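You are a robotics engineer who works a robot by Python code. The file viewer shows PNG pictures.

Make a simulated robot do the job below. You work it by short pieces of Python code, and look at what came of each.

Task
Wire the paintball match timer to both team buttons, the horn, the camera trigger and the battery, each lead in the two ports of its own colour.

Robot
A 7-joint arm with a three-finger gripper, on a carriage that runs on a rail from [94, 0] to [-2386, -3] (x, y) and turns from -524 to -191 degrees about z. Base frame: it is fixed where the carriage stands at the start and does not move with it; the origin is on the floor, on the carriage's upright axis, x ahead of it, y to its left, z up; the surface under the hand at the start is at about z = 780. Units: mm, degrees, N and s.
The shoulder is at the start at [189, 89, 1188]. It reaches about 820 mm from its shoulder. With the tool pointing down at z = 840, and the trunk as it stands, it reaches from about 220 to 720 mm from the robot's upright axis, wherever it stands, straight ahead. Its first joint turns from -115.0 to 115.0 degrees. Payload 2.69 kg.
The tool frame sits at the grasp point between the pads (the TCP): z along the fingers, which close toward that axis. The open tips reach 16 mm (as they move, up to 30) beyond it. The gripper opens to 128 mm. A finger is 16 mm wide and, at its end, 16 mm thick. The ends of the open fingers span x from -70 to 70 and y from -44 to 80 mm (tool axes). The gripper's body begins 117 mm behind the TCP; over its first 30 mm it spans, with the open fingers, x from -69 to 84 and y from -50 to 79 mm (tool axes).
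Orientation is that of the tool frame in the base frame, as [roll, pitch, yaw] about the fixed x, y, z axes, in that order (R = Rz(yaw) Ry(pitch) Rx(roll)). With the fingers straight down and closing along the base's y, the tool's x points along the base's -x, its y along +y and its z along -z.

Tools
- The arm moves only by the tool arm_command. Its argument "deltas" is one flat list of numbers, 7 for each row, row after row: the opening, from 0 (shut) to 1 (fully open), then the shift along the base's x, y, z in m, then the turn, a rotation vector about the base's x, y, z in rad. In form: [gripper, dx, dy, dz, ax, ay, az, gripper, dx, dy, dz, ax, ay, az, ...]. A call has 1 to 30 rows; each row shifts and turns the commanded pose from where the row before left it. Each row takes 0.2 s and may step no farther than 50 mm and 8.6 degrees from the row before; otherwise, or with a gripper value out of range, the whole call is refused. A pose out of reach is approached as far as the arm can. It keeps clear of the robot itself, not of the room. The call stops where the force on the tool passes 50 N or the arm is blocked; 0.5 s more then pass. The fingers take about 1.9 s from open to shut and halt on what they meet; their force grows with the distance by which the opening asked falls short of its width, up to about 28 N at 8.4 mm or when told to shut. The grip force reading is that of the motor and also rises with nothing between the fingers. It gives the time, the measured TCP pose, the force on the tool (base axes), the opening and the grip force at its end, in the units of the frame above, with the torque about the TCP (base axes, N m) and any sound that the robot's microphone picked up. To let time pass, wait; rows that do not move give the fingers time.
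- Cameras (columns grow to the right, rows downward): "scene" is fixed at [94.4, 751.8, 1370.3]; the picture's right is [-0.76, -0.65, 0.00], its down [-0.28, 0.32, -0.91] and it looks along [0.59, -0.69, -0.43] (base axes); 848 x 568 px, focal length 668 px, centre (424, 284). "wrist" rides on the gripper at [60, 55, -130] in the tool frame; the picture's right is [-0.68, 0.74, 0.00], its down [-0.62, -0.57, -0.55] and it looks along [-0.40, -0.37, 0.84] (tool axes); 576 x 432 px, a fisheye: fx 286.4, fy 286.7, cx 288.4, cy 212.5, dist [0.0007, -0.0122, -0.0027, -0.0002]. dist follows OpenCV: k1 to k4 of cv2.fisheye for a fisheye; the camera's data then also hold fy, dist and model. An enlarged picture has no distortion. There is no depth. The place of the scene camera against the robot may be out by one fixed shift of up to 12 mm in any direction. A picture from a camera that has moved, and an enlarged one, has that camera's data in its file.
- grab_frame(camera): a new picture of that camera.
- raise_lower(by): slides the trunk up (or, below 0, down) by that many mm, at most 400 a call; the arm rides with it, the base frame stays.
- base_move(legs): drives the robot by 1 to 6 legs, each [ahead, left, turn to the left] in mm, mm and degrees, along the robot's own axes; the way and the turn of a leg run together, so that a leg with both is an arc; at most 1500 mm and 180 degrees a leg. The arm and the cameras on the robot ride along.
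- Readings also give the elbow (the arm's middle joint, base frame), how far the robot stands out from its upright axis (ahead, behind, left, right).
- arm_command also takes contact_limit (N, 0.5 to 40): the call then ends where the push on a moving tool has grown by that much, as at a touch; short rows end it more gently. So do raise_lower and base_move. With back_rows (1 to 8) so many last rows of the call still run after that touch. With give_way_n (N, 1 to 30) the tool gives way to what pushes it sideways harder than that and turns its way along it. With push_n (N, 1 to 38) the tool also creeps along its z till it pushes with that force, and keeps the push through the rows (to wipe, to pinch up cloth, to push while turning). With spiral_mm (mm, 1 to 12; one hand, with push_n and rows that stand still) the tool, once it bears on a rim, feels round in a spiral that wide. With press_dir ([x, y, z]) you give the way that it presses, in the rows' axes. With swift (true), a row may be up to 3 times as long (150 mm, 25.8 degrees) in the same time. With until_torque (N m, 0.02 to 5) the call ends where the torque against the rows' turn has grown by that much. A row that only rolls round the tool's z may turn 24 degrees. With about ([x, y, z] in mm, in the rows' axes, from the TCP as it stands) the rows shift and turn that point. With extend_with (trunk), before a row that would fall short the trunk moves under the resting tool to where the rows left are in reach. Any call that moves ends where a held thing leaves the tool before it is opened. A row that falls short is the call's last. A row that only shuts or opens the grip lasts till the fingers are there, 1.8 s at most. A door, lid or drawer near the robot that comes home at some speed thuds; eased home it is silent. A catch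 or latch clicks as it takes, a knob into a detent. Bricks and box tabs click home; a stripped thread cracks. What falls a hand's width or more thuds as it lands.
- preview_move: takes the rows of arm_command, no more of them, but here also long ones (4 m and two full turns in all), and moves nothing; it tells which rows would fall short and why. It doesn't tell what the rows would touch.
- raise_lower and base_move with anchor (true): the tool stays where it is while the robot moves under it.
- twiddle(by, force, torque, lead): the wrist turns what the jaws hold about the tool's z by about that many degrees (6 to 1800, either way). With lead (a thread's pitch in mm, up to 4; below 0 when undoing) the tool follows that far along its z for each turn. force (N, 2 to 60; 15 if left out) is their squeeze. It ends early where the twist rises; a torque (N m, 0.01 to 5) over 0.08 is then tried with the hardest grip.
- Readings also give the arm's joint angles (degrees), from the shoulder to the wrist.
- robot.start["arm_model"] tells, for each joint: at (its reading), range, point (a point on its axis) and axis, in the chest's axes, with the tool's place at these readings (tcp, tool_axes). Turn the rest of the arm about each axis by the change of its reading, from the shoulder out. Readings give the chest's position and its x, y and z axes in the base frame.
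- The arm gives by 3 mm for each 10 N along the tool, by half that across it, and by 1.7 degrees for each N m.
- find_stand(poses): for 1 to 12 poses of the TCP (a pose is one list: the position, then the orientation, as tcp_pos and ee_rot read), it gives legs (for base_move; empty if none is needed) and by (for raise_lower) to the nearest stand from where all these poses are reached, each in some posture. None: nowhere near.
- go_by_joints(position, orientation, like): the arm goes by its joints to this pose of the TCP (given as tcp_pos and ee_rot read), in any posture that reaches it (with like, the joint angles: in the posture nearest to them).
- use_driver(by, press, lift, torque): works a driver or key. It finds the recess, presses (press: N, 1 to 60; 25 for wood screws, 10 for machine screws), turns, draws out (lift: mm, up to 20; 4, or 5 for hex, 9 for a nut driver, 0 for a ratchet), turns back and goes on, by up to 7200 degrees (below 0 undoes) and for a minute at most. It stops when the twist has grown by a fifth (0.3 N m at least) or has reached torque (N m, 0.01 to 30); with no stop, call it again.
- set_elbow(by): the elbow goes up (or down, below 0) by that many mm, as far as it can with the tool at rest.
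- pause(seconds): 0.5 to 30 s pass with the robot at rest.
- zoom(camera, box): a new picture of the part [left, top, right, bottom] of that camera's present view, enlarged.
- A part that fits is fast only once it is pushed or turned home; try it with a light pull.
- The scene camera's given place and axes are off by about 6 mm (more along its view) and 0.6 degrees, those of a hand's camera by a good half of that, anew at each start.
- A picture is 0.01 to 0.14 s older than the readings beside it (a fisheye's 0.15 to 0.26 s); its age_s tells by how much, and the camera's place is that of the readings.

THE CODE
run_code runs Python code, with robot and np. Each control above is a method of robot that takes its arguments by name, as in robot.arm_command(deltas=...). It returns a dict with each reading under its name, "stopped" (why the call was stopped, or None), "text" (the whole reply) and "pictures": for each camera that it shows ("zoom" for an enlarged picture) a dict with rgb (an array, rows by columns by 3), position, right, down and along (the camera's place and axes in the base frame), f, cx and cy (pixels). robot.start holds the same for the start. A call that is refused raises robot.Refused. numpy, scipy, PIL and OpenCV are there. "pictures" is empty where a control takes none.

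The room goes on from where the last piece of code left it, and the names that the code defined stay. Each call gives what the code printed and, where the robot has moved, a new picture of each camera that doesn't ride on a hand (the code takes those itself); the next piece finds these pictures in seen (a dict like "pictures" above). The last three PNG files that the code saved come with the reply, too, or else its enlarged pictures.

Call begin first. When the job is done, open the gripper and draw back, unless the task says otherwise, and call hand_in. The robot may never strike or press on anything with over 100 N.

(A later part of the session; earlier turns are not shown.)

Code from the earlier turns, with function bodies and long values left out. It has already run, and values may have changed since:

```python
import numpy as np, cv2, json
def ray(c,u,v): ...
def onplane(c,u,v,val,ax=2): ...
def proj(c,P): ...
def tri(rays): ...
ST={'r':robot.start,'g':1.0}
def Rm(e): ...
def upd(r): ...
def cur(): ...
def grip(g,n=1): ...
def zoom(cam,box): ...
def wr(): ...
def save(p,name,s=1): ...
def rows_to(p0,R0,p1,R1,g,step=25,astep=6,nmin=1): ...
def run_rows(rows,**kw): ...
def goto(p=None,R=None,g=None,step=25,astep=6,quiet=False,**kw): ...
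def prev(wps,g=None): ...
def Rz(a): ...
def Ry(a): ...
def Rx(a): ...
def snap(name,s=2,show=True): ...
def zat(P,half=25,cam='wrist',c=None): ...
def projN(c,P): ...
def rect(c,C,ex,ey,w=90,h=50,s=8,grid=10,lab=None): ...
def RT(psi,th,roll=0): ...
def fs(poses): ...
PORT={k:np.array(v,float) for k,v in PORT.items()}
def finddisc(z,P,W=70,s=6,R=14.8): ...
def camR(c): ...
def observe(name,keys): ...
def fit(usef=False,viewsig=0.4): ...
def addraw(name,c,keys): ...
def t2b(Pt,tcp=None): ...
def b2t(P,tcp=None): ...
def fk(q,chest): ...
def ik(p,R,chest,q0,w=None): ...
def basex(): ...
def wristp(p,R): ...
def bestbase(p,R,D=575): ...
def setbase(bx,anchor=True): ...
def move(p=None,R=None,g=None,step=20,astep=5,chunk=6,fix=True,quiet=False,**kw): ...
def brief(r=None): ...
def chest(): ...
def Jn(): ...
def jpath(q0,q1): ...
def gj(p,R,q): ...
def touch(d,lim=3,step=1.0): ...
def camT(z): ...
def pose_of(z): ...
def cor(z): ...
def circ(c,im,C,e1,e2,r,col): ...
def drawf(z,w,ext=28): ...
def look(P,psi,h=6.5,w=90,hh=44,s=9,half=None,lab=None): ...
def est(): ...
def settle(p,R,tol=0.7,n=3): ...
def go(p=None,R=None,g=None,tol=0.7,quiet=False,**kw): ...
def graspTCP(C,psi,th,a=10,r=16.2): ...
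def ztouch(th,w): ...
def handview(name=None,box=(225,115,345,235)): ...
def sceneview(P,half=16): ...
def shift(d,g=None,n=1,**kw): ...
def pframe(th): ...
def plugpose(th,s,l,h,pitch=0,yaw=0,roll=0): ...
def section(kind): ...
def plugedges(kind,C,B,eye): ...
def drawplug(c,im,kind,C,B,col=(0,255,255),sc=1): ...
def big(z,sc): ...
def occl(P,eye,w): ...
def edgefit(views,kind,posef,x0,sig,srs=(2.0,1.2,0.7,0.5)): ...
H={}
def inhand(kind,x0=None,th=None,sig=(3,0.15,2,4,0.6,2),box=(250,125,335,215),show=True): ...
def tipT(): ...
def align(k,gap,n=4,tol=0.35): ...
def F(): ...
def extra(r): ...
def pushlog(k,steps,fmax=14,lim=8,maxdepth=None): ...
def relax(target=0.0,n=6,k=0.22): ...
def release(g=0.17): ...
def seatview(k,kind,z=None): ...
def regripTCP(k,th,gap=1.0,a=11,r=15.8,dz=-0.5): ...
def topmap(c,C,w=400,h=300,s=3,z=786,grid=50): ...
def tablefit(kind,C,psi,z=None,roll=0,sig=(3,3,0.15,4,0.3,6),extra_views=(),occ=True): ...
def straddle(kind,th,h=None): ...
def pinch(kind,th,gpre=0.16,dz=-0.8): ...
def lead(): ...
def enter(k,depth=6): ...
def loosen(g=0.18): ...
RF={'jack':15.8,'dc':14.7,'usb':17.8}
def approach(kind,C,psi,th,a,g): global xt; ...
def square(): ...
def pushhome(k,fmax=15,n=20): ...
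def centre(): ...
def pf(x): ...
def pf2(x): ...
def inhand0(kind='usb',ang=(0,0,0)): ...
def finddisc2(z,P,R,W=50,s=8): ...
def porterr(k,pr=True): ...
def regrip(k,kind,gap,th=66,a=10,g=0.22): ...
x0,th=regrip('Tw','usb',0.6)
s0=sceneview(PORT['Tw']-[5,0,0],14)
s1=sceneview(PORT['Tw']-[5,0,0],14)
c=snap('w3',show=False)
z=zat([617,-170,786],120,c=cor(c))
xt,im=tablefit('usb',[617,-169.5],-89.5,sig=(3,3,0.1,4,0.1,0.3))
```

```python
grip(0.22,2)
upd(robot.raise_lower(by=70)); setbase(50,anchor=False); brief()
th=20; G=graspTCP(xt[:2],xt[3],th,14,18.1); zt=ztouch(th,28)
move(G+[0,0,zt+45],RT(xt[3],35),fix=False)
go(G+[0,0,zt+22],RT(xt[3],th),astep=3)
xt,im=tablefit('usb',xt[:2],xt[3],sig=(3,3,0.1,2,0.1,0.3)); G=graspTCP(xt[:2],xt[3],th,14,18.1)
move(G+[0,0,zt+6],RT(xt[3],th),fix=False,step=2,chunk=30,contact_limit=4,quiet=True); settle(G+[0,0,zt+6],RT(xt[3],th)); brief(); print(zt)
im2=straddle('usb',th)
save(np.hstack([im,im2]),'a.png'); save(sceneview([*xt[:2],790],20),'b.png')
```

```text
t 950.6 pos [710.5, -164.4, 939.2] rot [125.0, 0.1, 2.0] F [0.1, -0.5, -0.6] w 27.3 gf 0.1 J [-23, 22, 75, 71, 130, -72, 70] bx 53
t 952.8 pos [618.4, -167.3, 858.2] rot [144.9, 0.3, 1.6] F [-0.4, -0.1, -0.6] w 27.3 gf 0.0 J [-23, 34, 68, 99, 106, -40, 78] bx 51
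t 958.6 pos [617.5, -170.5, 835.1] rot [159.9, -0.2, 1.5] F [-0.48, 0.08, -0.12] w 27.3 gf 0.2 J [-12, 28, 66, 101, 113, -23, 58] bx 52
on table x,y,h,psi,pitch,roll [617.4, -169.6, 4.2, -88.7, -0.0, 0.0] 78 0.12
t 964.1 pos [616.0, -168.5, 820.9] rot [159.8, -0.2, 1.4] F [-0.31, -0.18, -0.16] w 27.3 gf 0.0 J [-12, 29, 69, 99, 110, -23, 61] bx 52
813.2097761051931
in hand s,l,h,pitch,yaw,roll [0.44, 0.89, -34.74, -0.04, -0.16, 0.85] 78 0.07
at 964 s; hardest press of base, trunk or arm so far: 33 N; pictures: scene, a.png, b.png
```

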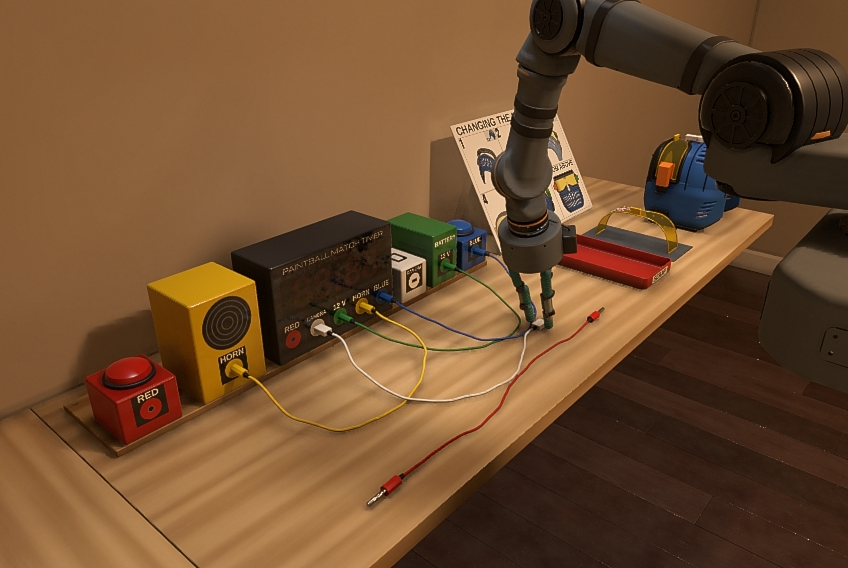

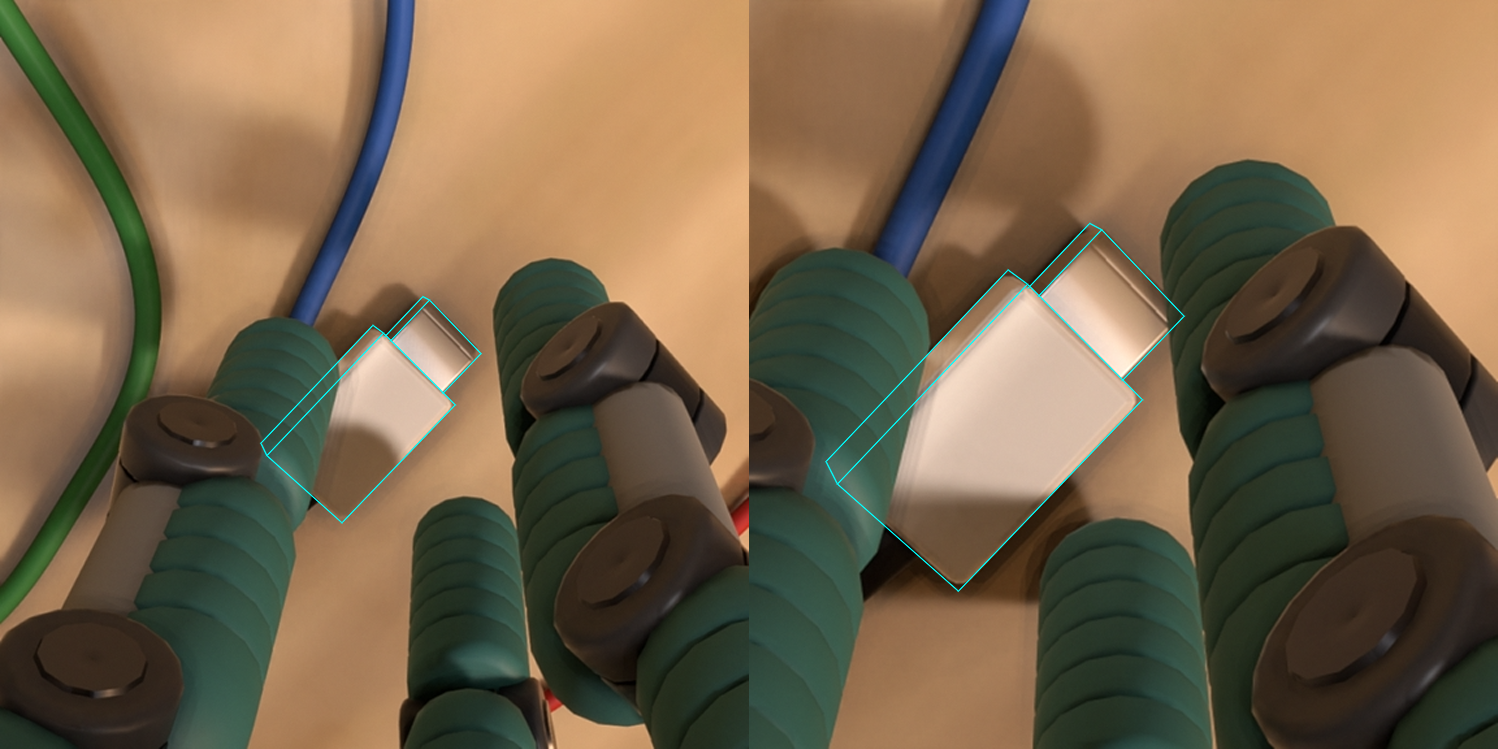

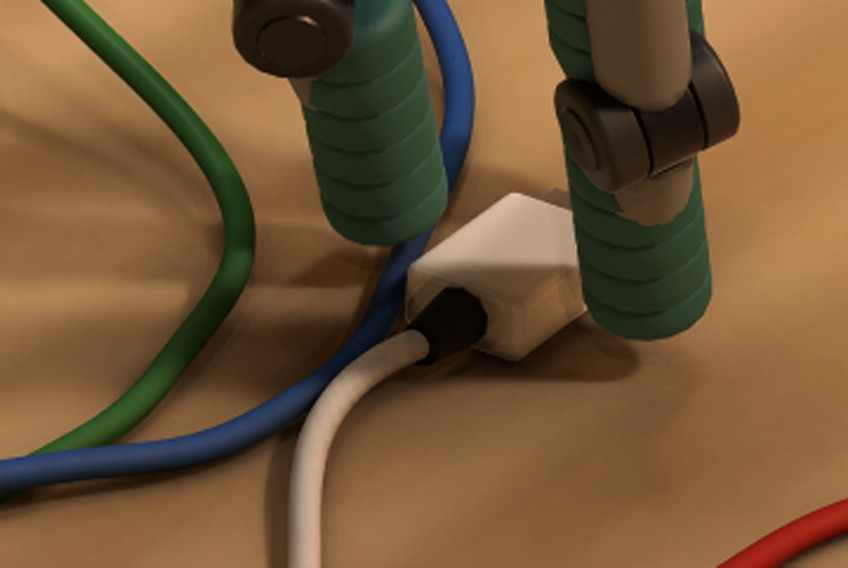

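```python
centre(); r=touch([0,0,-3],2.5,0.6); print(r['stopped'],F())
grip(0.0,2); print(F(),ST['r']['gripper_width'])
z0=est()[0][2]; im=inhand('usb',[0.5,0,-32,0,0,0],th,sig=(3,0.3,2,2,2,2))
shift([0,0,3],n=2); shift([-20,-38,0],n=10); print(F(),ST['r']['gripper_width'])
s1=zoom('scene',[500,280,600,347])
r=touch([0,0,-4],2,0.6); print(r['stopped'],F(),est()[0][2]-z0)
grip(0.22,2); shift([0,0,30],n=5); F()
save(im,'a.png'); save(np.hstack([s1['rgb'],zoom('scene',[500,280,600,347])['rgb']]),'b.png')
```

```text
None [ 0.1  0.1 -0.1]
[ 0.1 -0.1 -0.3] 20.6
in hand s,l,h,pitch,yaw,roll [1.77, 0.01, -32.33, -3.98, 0.7, -0.01] 60 0.04
[-0.  -0.1 -0.1] 20.6
stopped in row 6: the force on the tool changed by as much as was asked; the commanded pose now lies on the row's line, as far along as the tool got [ 0.3 -0.4  0.1] 0.20158012253568813
at 983 s; hardest press of base, trunk or arm so far: 33 N; pictures: scene, a.png, b.png
```

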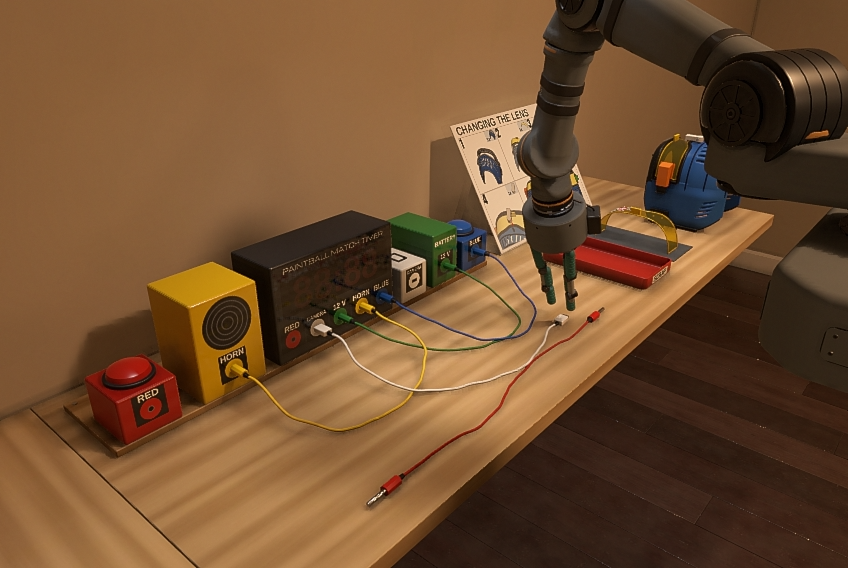

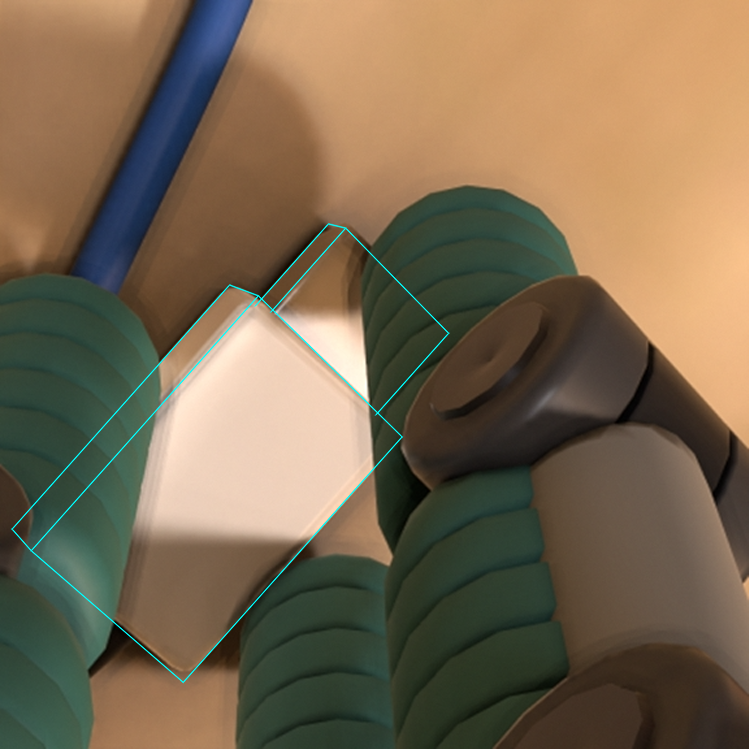

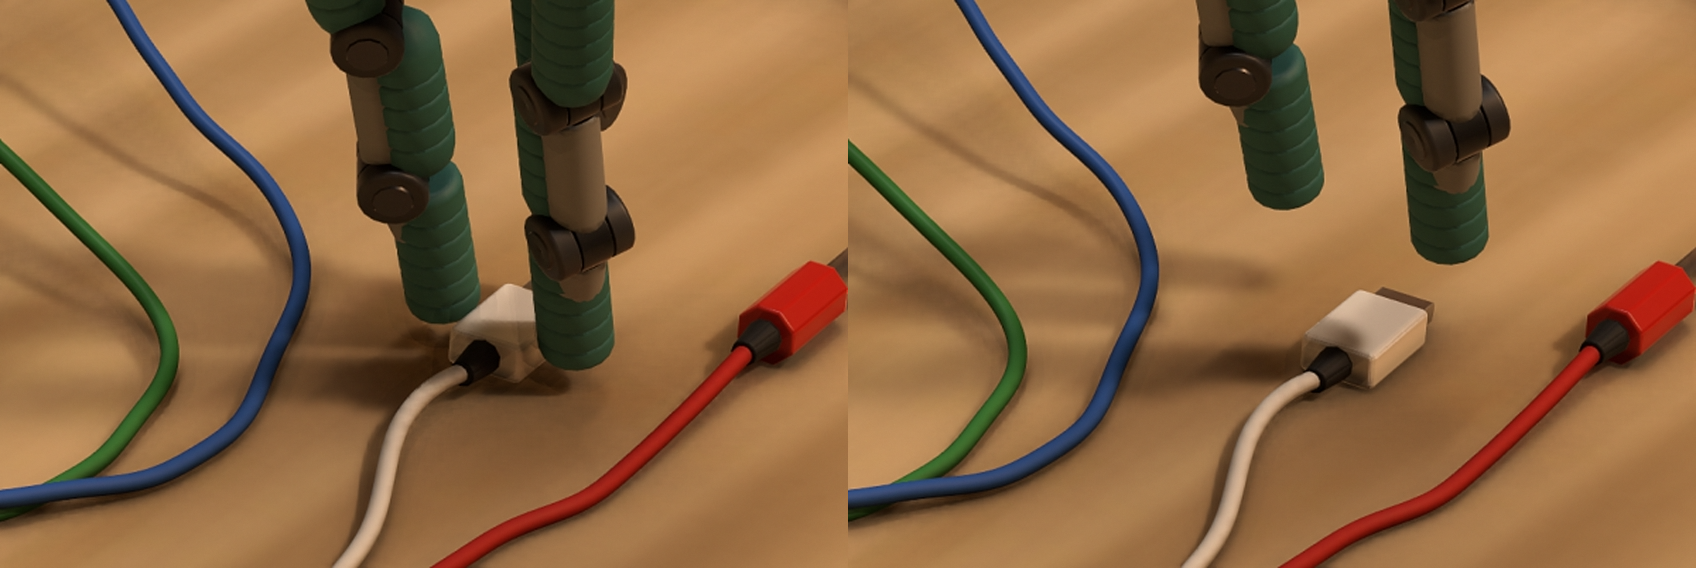

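```python
move([660,-200,940],RT(-88,56),fix=False,astep=4)
setbase(-15,anchor=False); upd(robot.raise_lower(by=-70)); brief()
move([597,-202,868],RT(-88,56),g=0.6,fix=False); F()
def tablefit_usb(C,psi): return tablefit('usb',C,psi,sig=(3,3,0.1,3,0.1,0.3))
xt,im=tablefit_usb([597,-207],-88.7); save(im,'c.png'); xt0=xt.copy()
th=56
save(approach('usb',xt[:2],xt[3],th,7.0,0.215),'a.png'); save(sceneview([*xt[:2],790],22),'b.png')
```

```text
t 985.4 pos [660.3, -201.4, 940.5] rot [124.4, 0.1, 1.7] F [0.0, -0.8, 0.4] w 28.1 gf 0.0 J [-25, 30, 70, 88, 116, -66, 81] bx 52
t 988.3 pos [594.7, -201.7, 869.6] rot [124.1, 0.0, 2.4] F [0.5, 0.4, -0.1] w 28.1 gf 0.1 J [-25, 30, 70, 89, 115, -66, 82] bx -15
t 989.8 pos [598.6, -201.7, 868.5] rot [124.1, -0.2, 1.7] F [0.0, 0.2, 0.0] w 76.8 gf 0.0 J [-25, 30, 71, 87, 116, -66, 81] bx -15
on table x,y,h,psi,pitch,roll [597.6, -206.9, 4.2, -86.1, -0.0, -0.0] 117 0.11
on table x,y,h,psi,pitch,roll [597.6, -206.9, 4.2, -86.9, -0.0, -3.2] 116 0.09
on table x,y,h,psi,pitch,roll [596.9, -206.4, 4.2, -87.1, -0.1, -0.6] 67 0.09
t 999.9 pos [597.1, -181.9, 815.8] rot [123.9, 0.1, 3.1] F [-0.21, -0.16, -0.24] w 27.3 gf 0.1 J [-25, 28, 80, 81, 115, -66, 85] bx -15
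in hand s,l,h,pitch,yaw,roll [25.46, -0.97, -30.21, -1.39, -0.98, -2.24] 97 0.09
a = 5.7
at 1000 s; hardest press of base, trunk or arm so far: 33 N; pictures: scene, c.png, a.png, b.png
```

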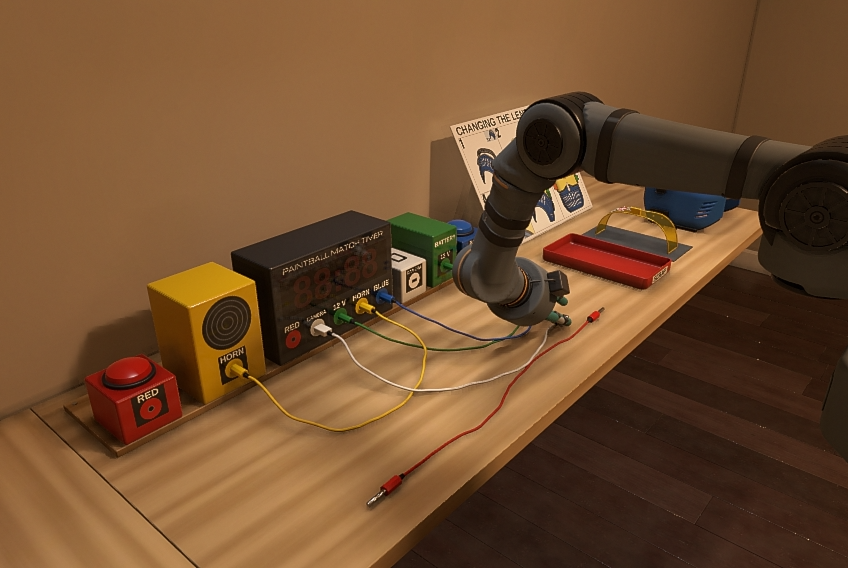

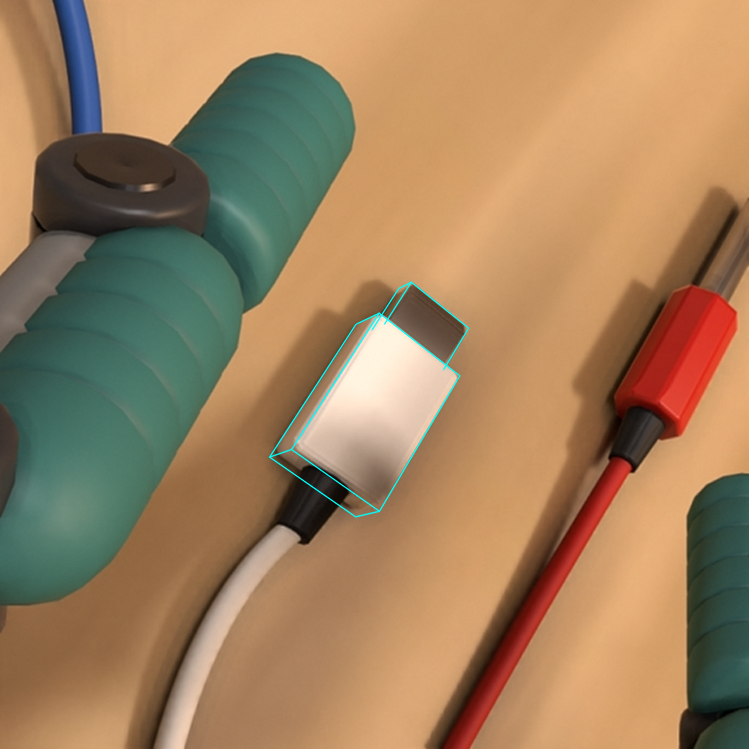

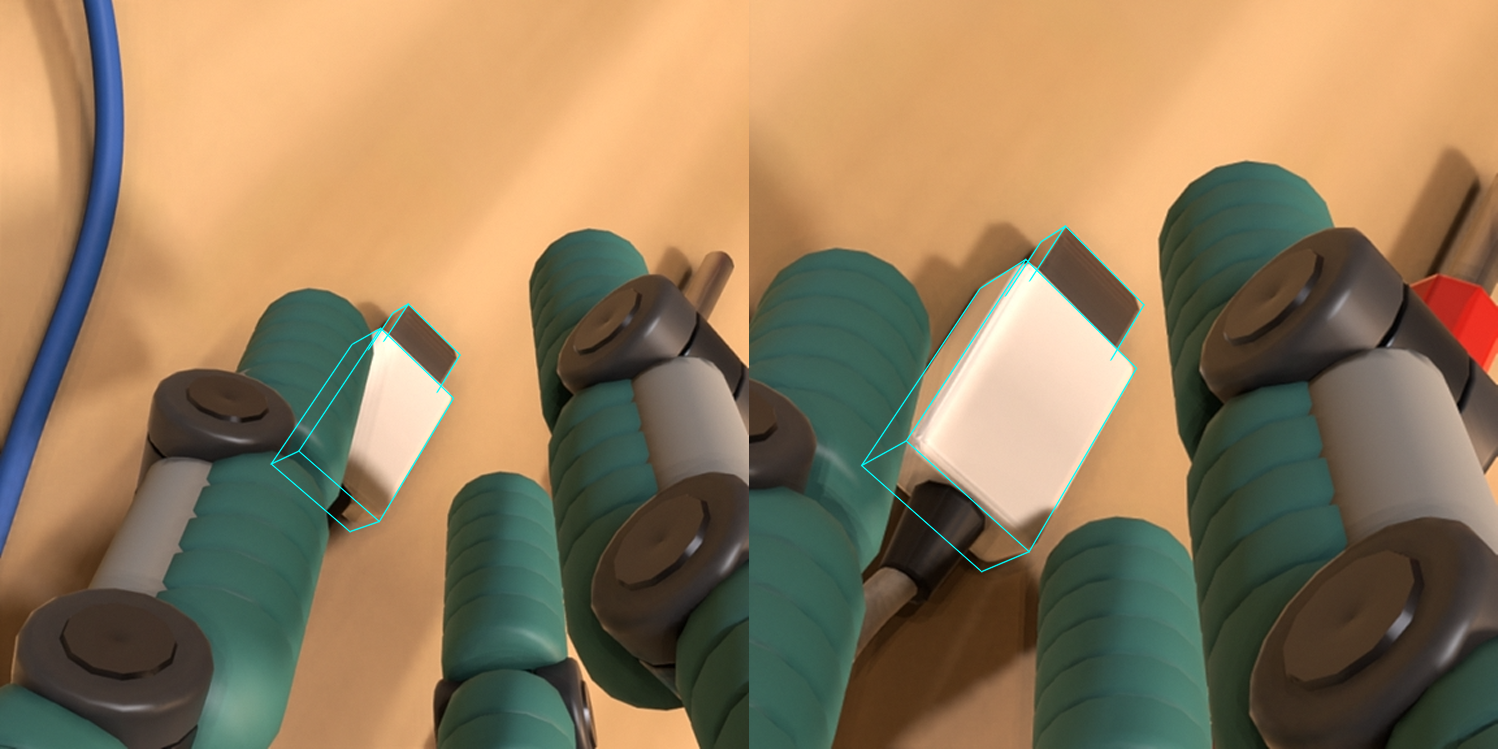

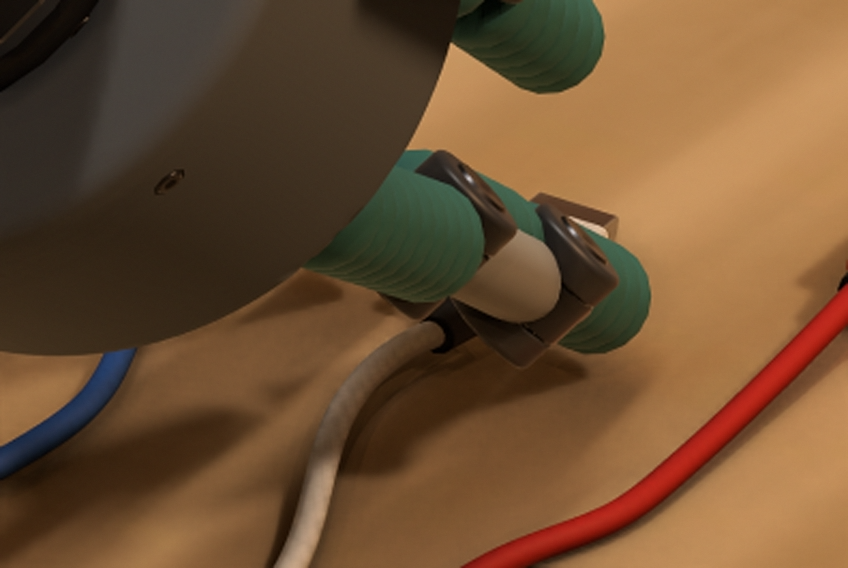

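```python
t=np.radians(th); a=28*np.sin(t)-RF['usb']/2*np.cos(t)-H['x'][0]+13
p,R=cur(); d=R.apply([H['x'][1],0,0])+Rz(xt[3]).apply([6.8-a,0,0]); d[2]=0; shift(d); H['x'][0]-=6.8-a
im=pinch('usb',th,0.187,-0.9); im=inhand0(); print('lead',lead())
move([620,-190,865],RT(-75,th),fix=False,step=10,astep=4)
move([720,-160,880],RT(-35,th),fix=False,step=10,astep=4)
move([765,-105,875],RT(0,th),fix=False,step=10,astep=4)
go([772,-91,857],RT(0,th),step=10,astep=4)
xs=H['x'].copy(); im2=inhand('usb'); H['x']=xs; im2=inhand0()
square(); e,im3=align('cam',3,tol=0.35,n=6)
save(np.hstack([im,im3]),'a.png'); save(sceneview(PORT['cam']-[5,0,0],14),'b.png')
```

```text
touch True [594.3, -183.1, 811.5] [0.7, 0.2, 0.6]
[-0.2 -0.1  2.5] 23.8
[0.1 0.1 0.3] 20.3 27.9
w 20.3
in hand s,l,h,pitch,yaw,roll [24.9, -0.0, -26.16, -1.22, -0.24, -0.26] 73 0.04
in hand (fixed angles) [24.84, 0.0, -26.29, 0.0, 0.0, 0.0] 70 0.08
lead -0.0015345681046667892
t 1014.3 pos [620.3, -190.0, 866.0] rot [124.1, 0.2, 15.1] F [0.2, 0.5, 0.0] w 20.3 gf 28.0 J [-26, 32, 68, 97, 96, -61, 88] bx -15
t 1017.4 pos [720.1, -160.2, 878.7] rot [124.0, 0.2, 54.9] F [-0.2, -0.5, 0.5] w 20.3 gf 28.2 J [-20, 33, 64, 107, 39, -55, 100] bx -15
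t 1020.3 pos [765.7, -104.8, 876.6] rot [123.9, -0.2, 89.9] F [-0.1, -0.3, 0.8] w 20.3 gf 28.2 J [-5, 25, 65, 105, -9, -54, 110] bx -15
t 1026.1 pos [772.3, -90.6, 857.5] rot [123.9, -0.1, 90.1] F [-0.09, 0.04, -0.08] w 20.3 gf 28.0 J [-6, 24, 69, 101, -6, -55, 109] bx -15
in hand s,l,h,pitch,yaw,roll [25.08, 0.01, -26.18, -1.37, -0.91, -2.69] 68 0.13
in hand (fixed angles) [24.77, 0.0, -26.06, 0.0, 0.0, 0.0] 66 0.13
cam disc [843.5 -91.4 830.8] vis 0.73 inl 1.00 err [24.14, -0.77, -0.53] pitch 0.1 yaw 0.2 roll 0.0
cam disc [842.9 -90.8 829.9] vis 0.36 inl 1.00 err [2.77, 0.51, 0.13] pitch 0.0 yaw 0.1 roll 0.0
cam disc [842.9 -90.8 829.9] vis 0.36 inl 1.00 err [2.77, 0.52, 0.12] pitch 0.1 yaw 0.1 roll 0.0
cam disc [843.6 -91.  830.6] vis 0.32 inl 1.00 err [2.68, -0.98, 0.06] pitch 0.2 yaw 0.3 roll 0.1
cam disc [842.7 -90.9 829.8] vis 0.34 inl 1.00 err [3.06, 0.03, 0.56] pitch 0.1 yaw 0.2 roll 0.1
cam disc [842.7 -90.9 829.8] vis 0.34 inl 1.00 err [3.05, -0.05, 0.56] pitch 0.1 yaw 0.2 roll 0.1
cam disc [842.8 -91.  829.9] vis 0.35 inl 1.00 err [3.06, -0.04, -0.38] pitch 0.1 yaw 0.2 roll 0.1
at 1038 s; hardest press of base, trunk or arm so far: 33 N; pictures: scene, a.png, b.png
```

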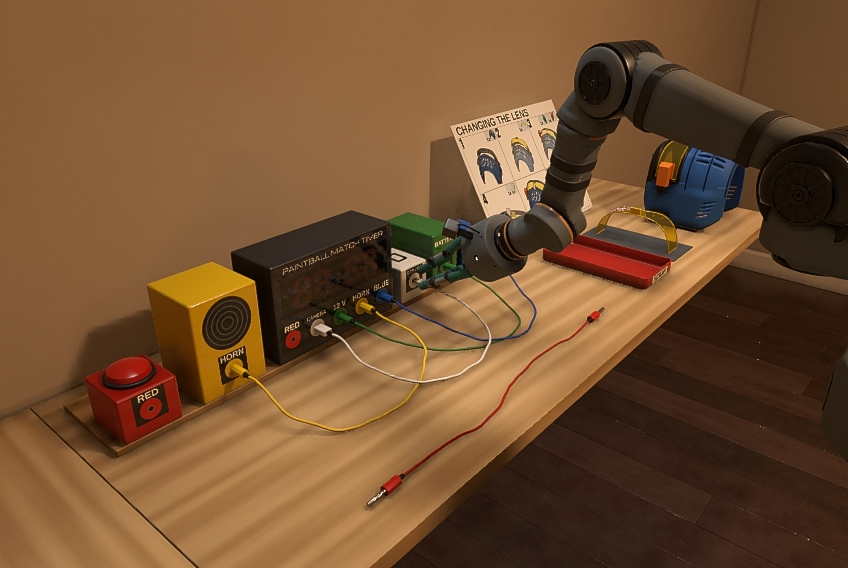

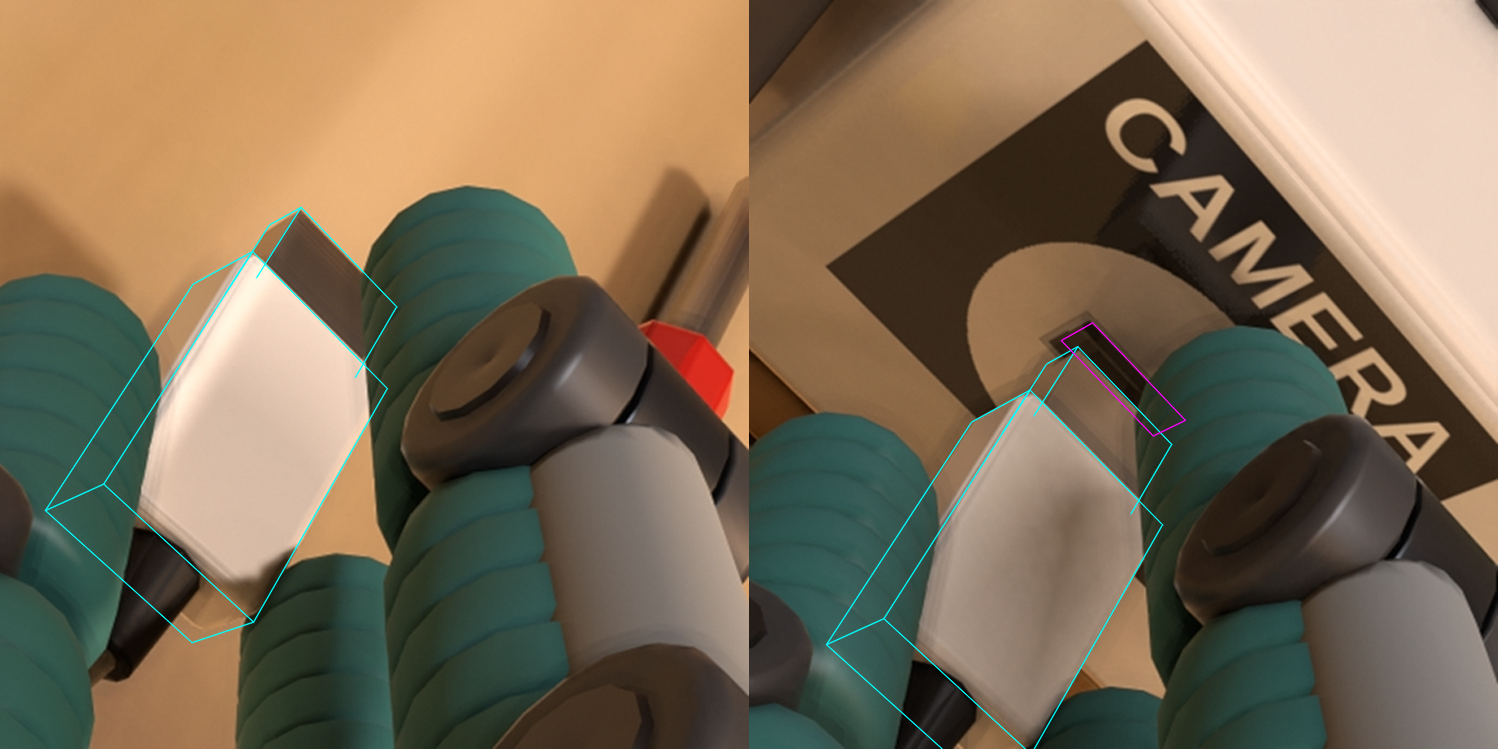

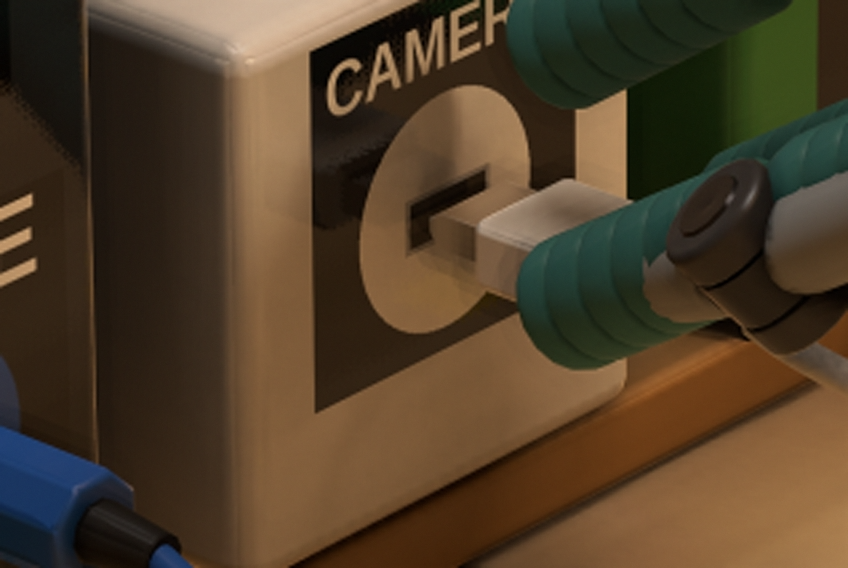

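```python
e,im,f=enter('cam',3.0)
e,im=pushlog('cam',[1.5,1.5],fmax=6); sn=False
if -e[0]>1.6: e,im,sn=pushhome('cam',14)
save(im,'a.png'); save(sceneview(PORT['cam']-[5,0,0],14),'b.png')
```

```text
enter: depth 1.9 dyz [ 0.2 -0.9] F [-0.5  0.3  1.1] ["stopped in row 11: the force on the tool changed by as much as was asked; the commanded pose now lies on the row's line, as far along as the tool got"]
depth 2.3 dyz [ 0.3 -0.2] F [-2.5  0.5  0.6] T [0.04, 0.05, 0.01] []
depth 2.4 dyz [ 0.3 -0.2] F [-5.9  0.4  2.4] T [-0.04, 0.04, 0.0] []
depth 4.1 dyz [ 0.1 -0.6] F [-10.5  -0.5   2.4] []
depth 8.1 dyz [ 0.  -0.4] F [-9.8  0.6  2.2] ['heard: snap']
depth 8.1 dyz [ 0.  -0.4] F [-11.8   0.3   2.6] []
depth 8.1 dyz [-0.  -0.2] F [-14.2   0.6   2.4] []
at 1058 s; hardest press of base, trunk or arm so far: 33 N; pictures: scene, a.png, b.png
```

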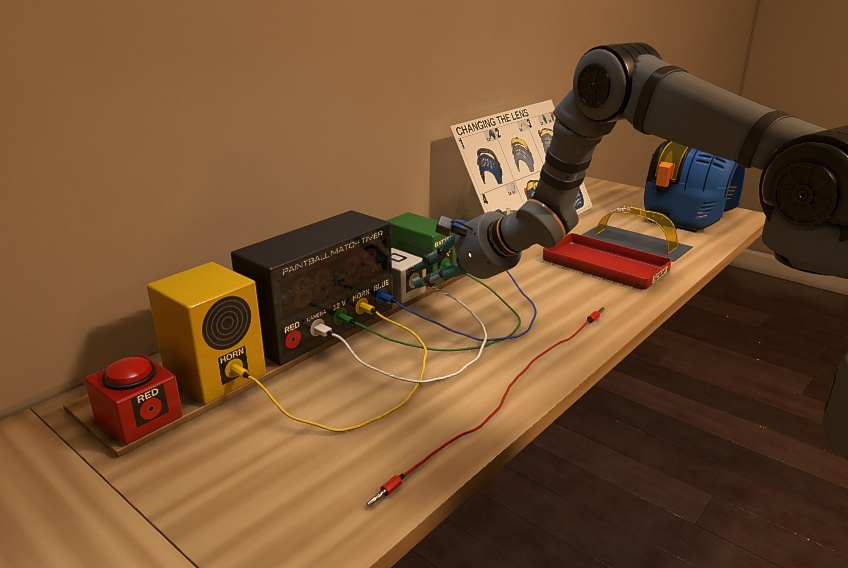

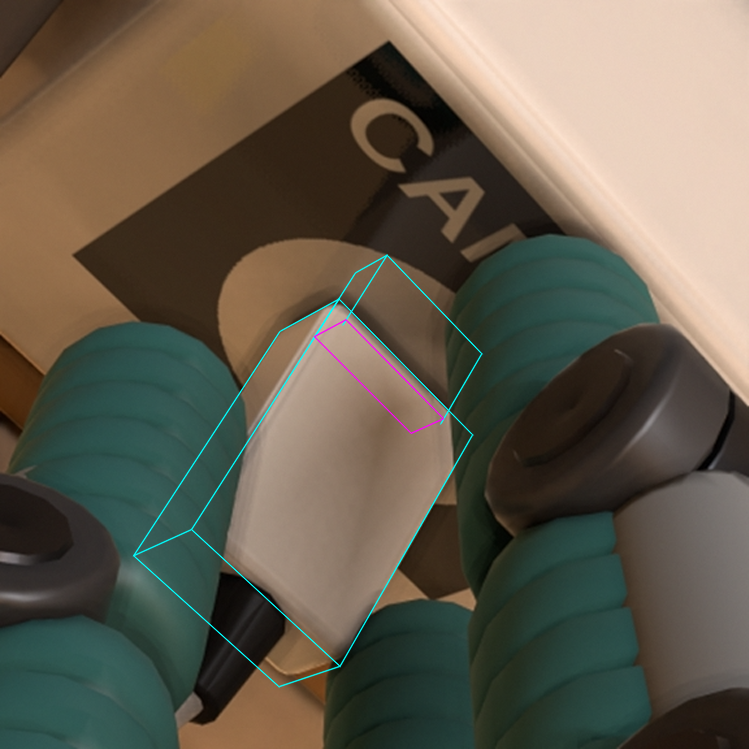

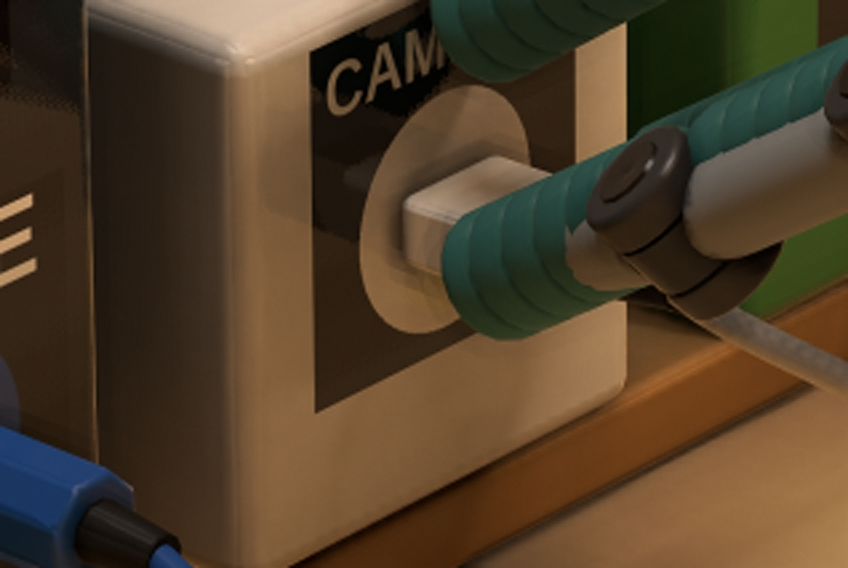

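```python
print(relax(0)); loosen(0.2)
x0,th=regrip('cam','usb',0.4); s0=sceneview(PORT['cam']-[5,0,0],14)
grip(0,2); print(F(),ST['r']['gripper_width']); H.update(x=np.array(x0),th=th); im=inhand0(); print('lead',lead())
e,im2=pushlog('cam',[2,1.5,1.5,1.2,1.2,1.2,1],fmax=13)
s1=sceneview(PORT['cam']-[5,0,0],14)
print(relax(0)); release(0.2)
save(np.hstack([s0['rgb'],s1['rgb']]),'b.png'); save(seatview('cam','usb'),'c.png')
move([745,-91,915],RT(0,58),fix=False)
setbase(-80,anchor=False)
move([640,170,900],RT(45,58),fix=False)
move([535,295,868],RT(92,59),g=0.6,fix=False); F()
xt,im=tablefit('jack',[535.5,300],92); save(im,'a.png')
```

```text
[-2.4 -0.9 -0.9]
opened 25.1 [0.14, -0.14, -0.22]
[-0.5 -1.  -1.5] 20.0
in hand (fixed angles) [24.48, 0.0, -19.13, 0.0, 0.0, 0.0] 60 0.12
lead -1.3248663949202282
depth 8.5 dyz [0.1 0.2] F [-5.  -1.4 -1.7] T [0.04, 0.1, -0.01] []
depth 8.5 dyz [0.1 0.2] F [-8.  -0.8 -0.3] T [-0.02, 0.15, -0.01] []
depth 8.5 dyz [0.1 0.2] F [-10.   -1.    0.1] T [-0.04, 0.13, -0.03] []
depth 8.4 dyz [0.1 0.1] F [-12.5  -0.9   0.6] T [-0.02, 0.22, -0.05] []
depth 8.4 dyz [0.1 0.1] F [-15.6  -0.5   1.3] T [-0.04, 0.22, -0.06] []
[-2.4 -1.4 -1.1]
opened 25.2 [0.07, 0.03, -0.16]
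[ 0.  -0.4 -0.2]
cam disc inl 0.82 gap,pitch,yaw,roll [0.54, -0.24, 0.05, -3.34] 92 0.09
t 1107.5 pos [743.2, -90.1, 915.0] rot [122.0, 0.2, 90.0] F [-0.7, 0.9, 0.5] w 28.1 gf 0.1 J [-8, 28, 57, 116, -6, -60, 109] bx -14
t 1113.2 pos [638.4, 168.5, 898.4] rot [122.1, 0.2, 135.1] F [-0.6, 0.0, -0.4] w 28.1 gf 0.1 J [-8, 12, 61, 111, -36, -62, 114] bx -79
t 1116.0 pos [536.5, 297.9, 868.4] rot [121.0, -0.2, -178.1] F [-0.2, 0.3, 0.2] w 76.3 gf 0.1 J [-4, -3, 74, 83, -80, -70, 137] bx -79
on table x,y,h,psi,pitch,roll [535.6, 298.2, 6.5, 92.1, -0.0, 1.7] 117 0.12
at 1117 s; hardest press of base, trunk or arm so far: 33 N; pictures: scene, b.png, c.png, a.png
```

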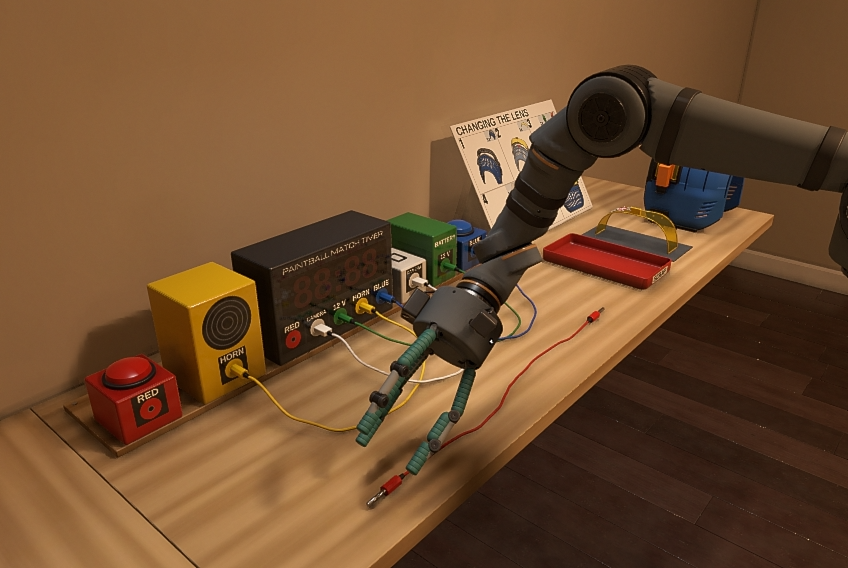

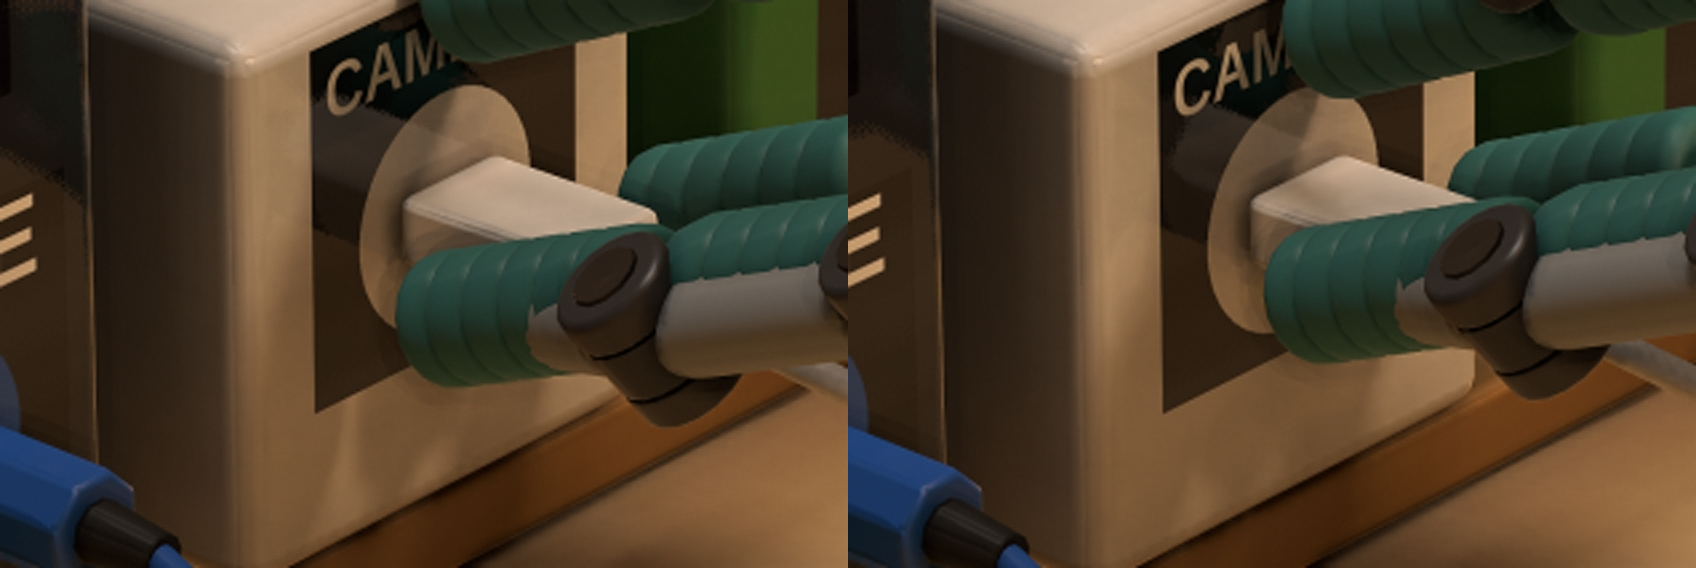

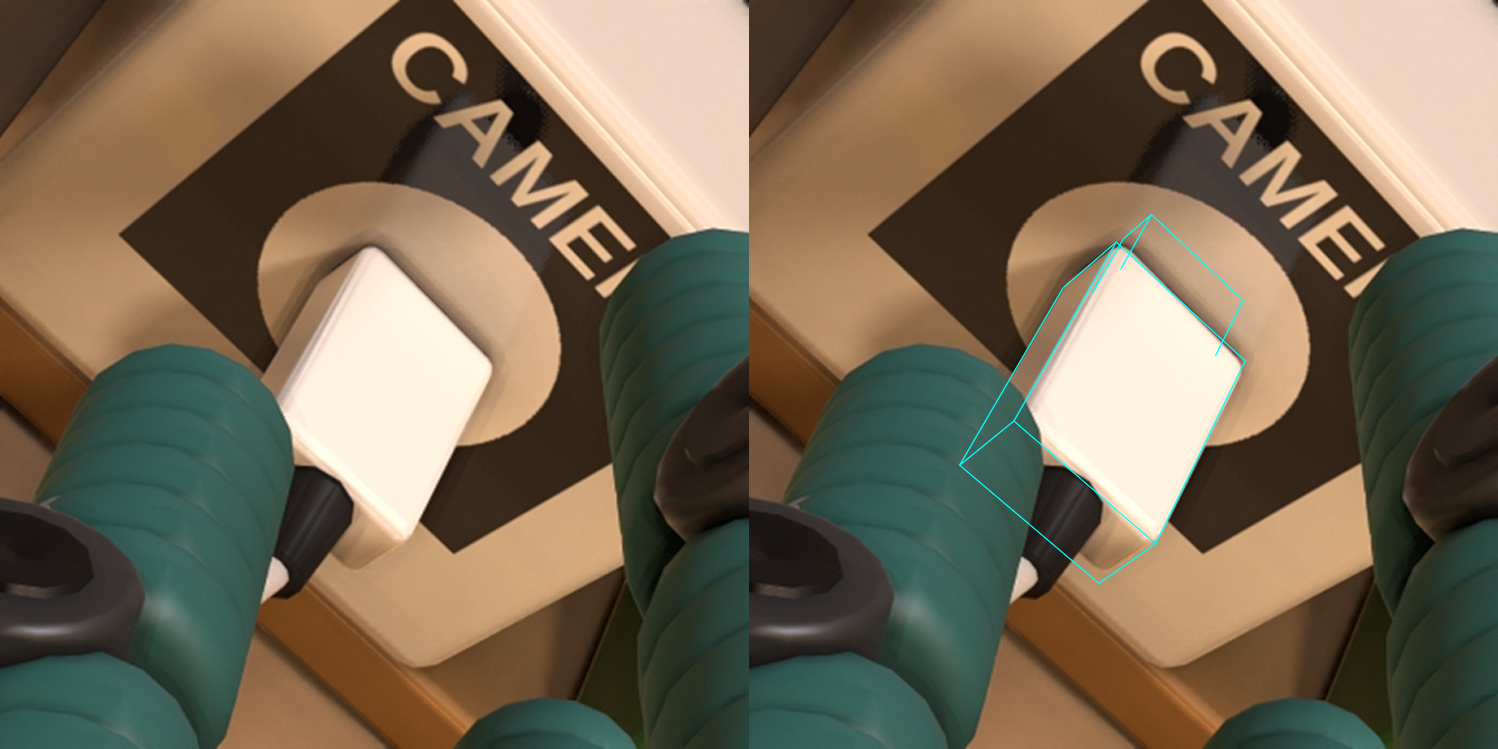

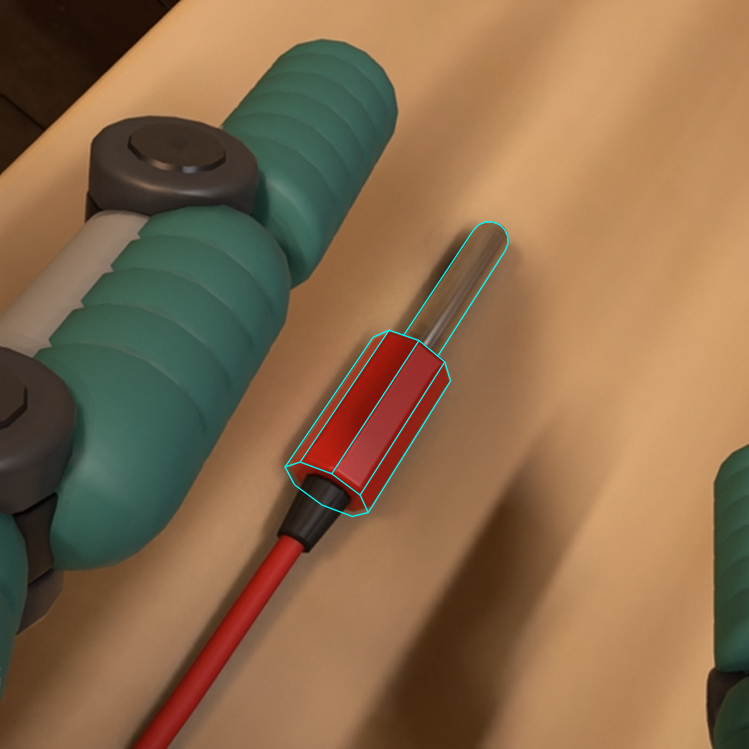

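```python
th=59
im0=approach('jack',xt[:2],xt[3],th,8.8,0.19)
centre(); im=pinch('jack',th,0.16,-1.0); print('lead',lead())
save(np.hstack([im0[:,749:],im]),'a.png')
move([540,420,840],RT(90,th),fix=False,step=10)
setbase(-30,anchor=False)
move([600,520,850],RT(75,th),fix=False,step=10,astep=4); print(F())
```

```text
on table x,y,h,psi,pitch,roll [535.5, 298.2, 6.5, 92.1, -0.0, 1.8] 119 0.12
on table x,y,h,psi,pitch,roll [535.1, 297.5, 6.5, 92.2, -0.0, 1.1] 65 0.1
t 1125.7 pos [535.1, 273.5, 814.5] rot [120.9, 0.0, -177.7] F [0.17, -0.06, -0.09] w 24.9 gf 0.0 J [-2, -2, 84, 74, -81, -72, 135] bx -79
in hand s,l,h,pitch,yaw,roll [22.83, 0.49, -26.23, -0.07, -0.16, 0.88] 100 0.07
a = 10.1
touch True [536.6, 273.8, 810.2] [0.5, -0.6, 0.8]
[-0.6 -0.2  0.1] 20.6
[-0.2 -0.1  0.1] 16.0 28.7
w 16.0
in hand s,l,h,pitch,yaw,roll [24.94, -0.0, -22.76, 0.84, -0.95, -0.14] 73 0.04
lead -1.582976768079149
t 1144.0 pos [539.7, 421.8, 840.2] rot [121.3, 0.1, -180.0] F [0.8, 0.1, 0.6] w 16.0 gf 28.0 J [-12, -8, 82, 70, -72, -62, 141] bx -79
t 1148.6 pos [600.1, 519.9, 848.7] rot [120.9, -0.2, 165.0] F [0.5, 0.1, -0.2] w 16.0 gf 28.1 J [-22, -11, 79, 73, -48, -48, 131] bx -29
[ 0.3 -0.3 -0.2]
at 1149 s; hardest press of base, trunk or arm so far: 33 N; pictures: scene, a.png
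```

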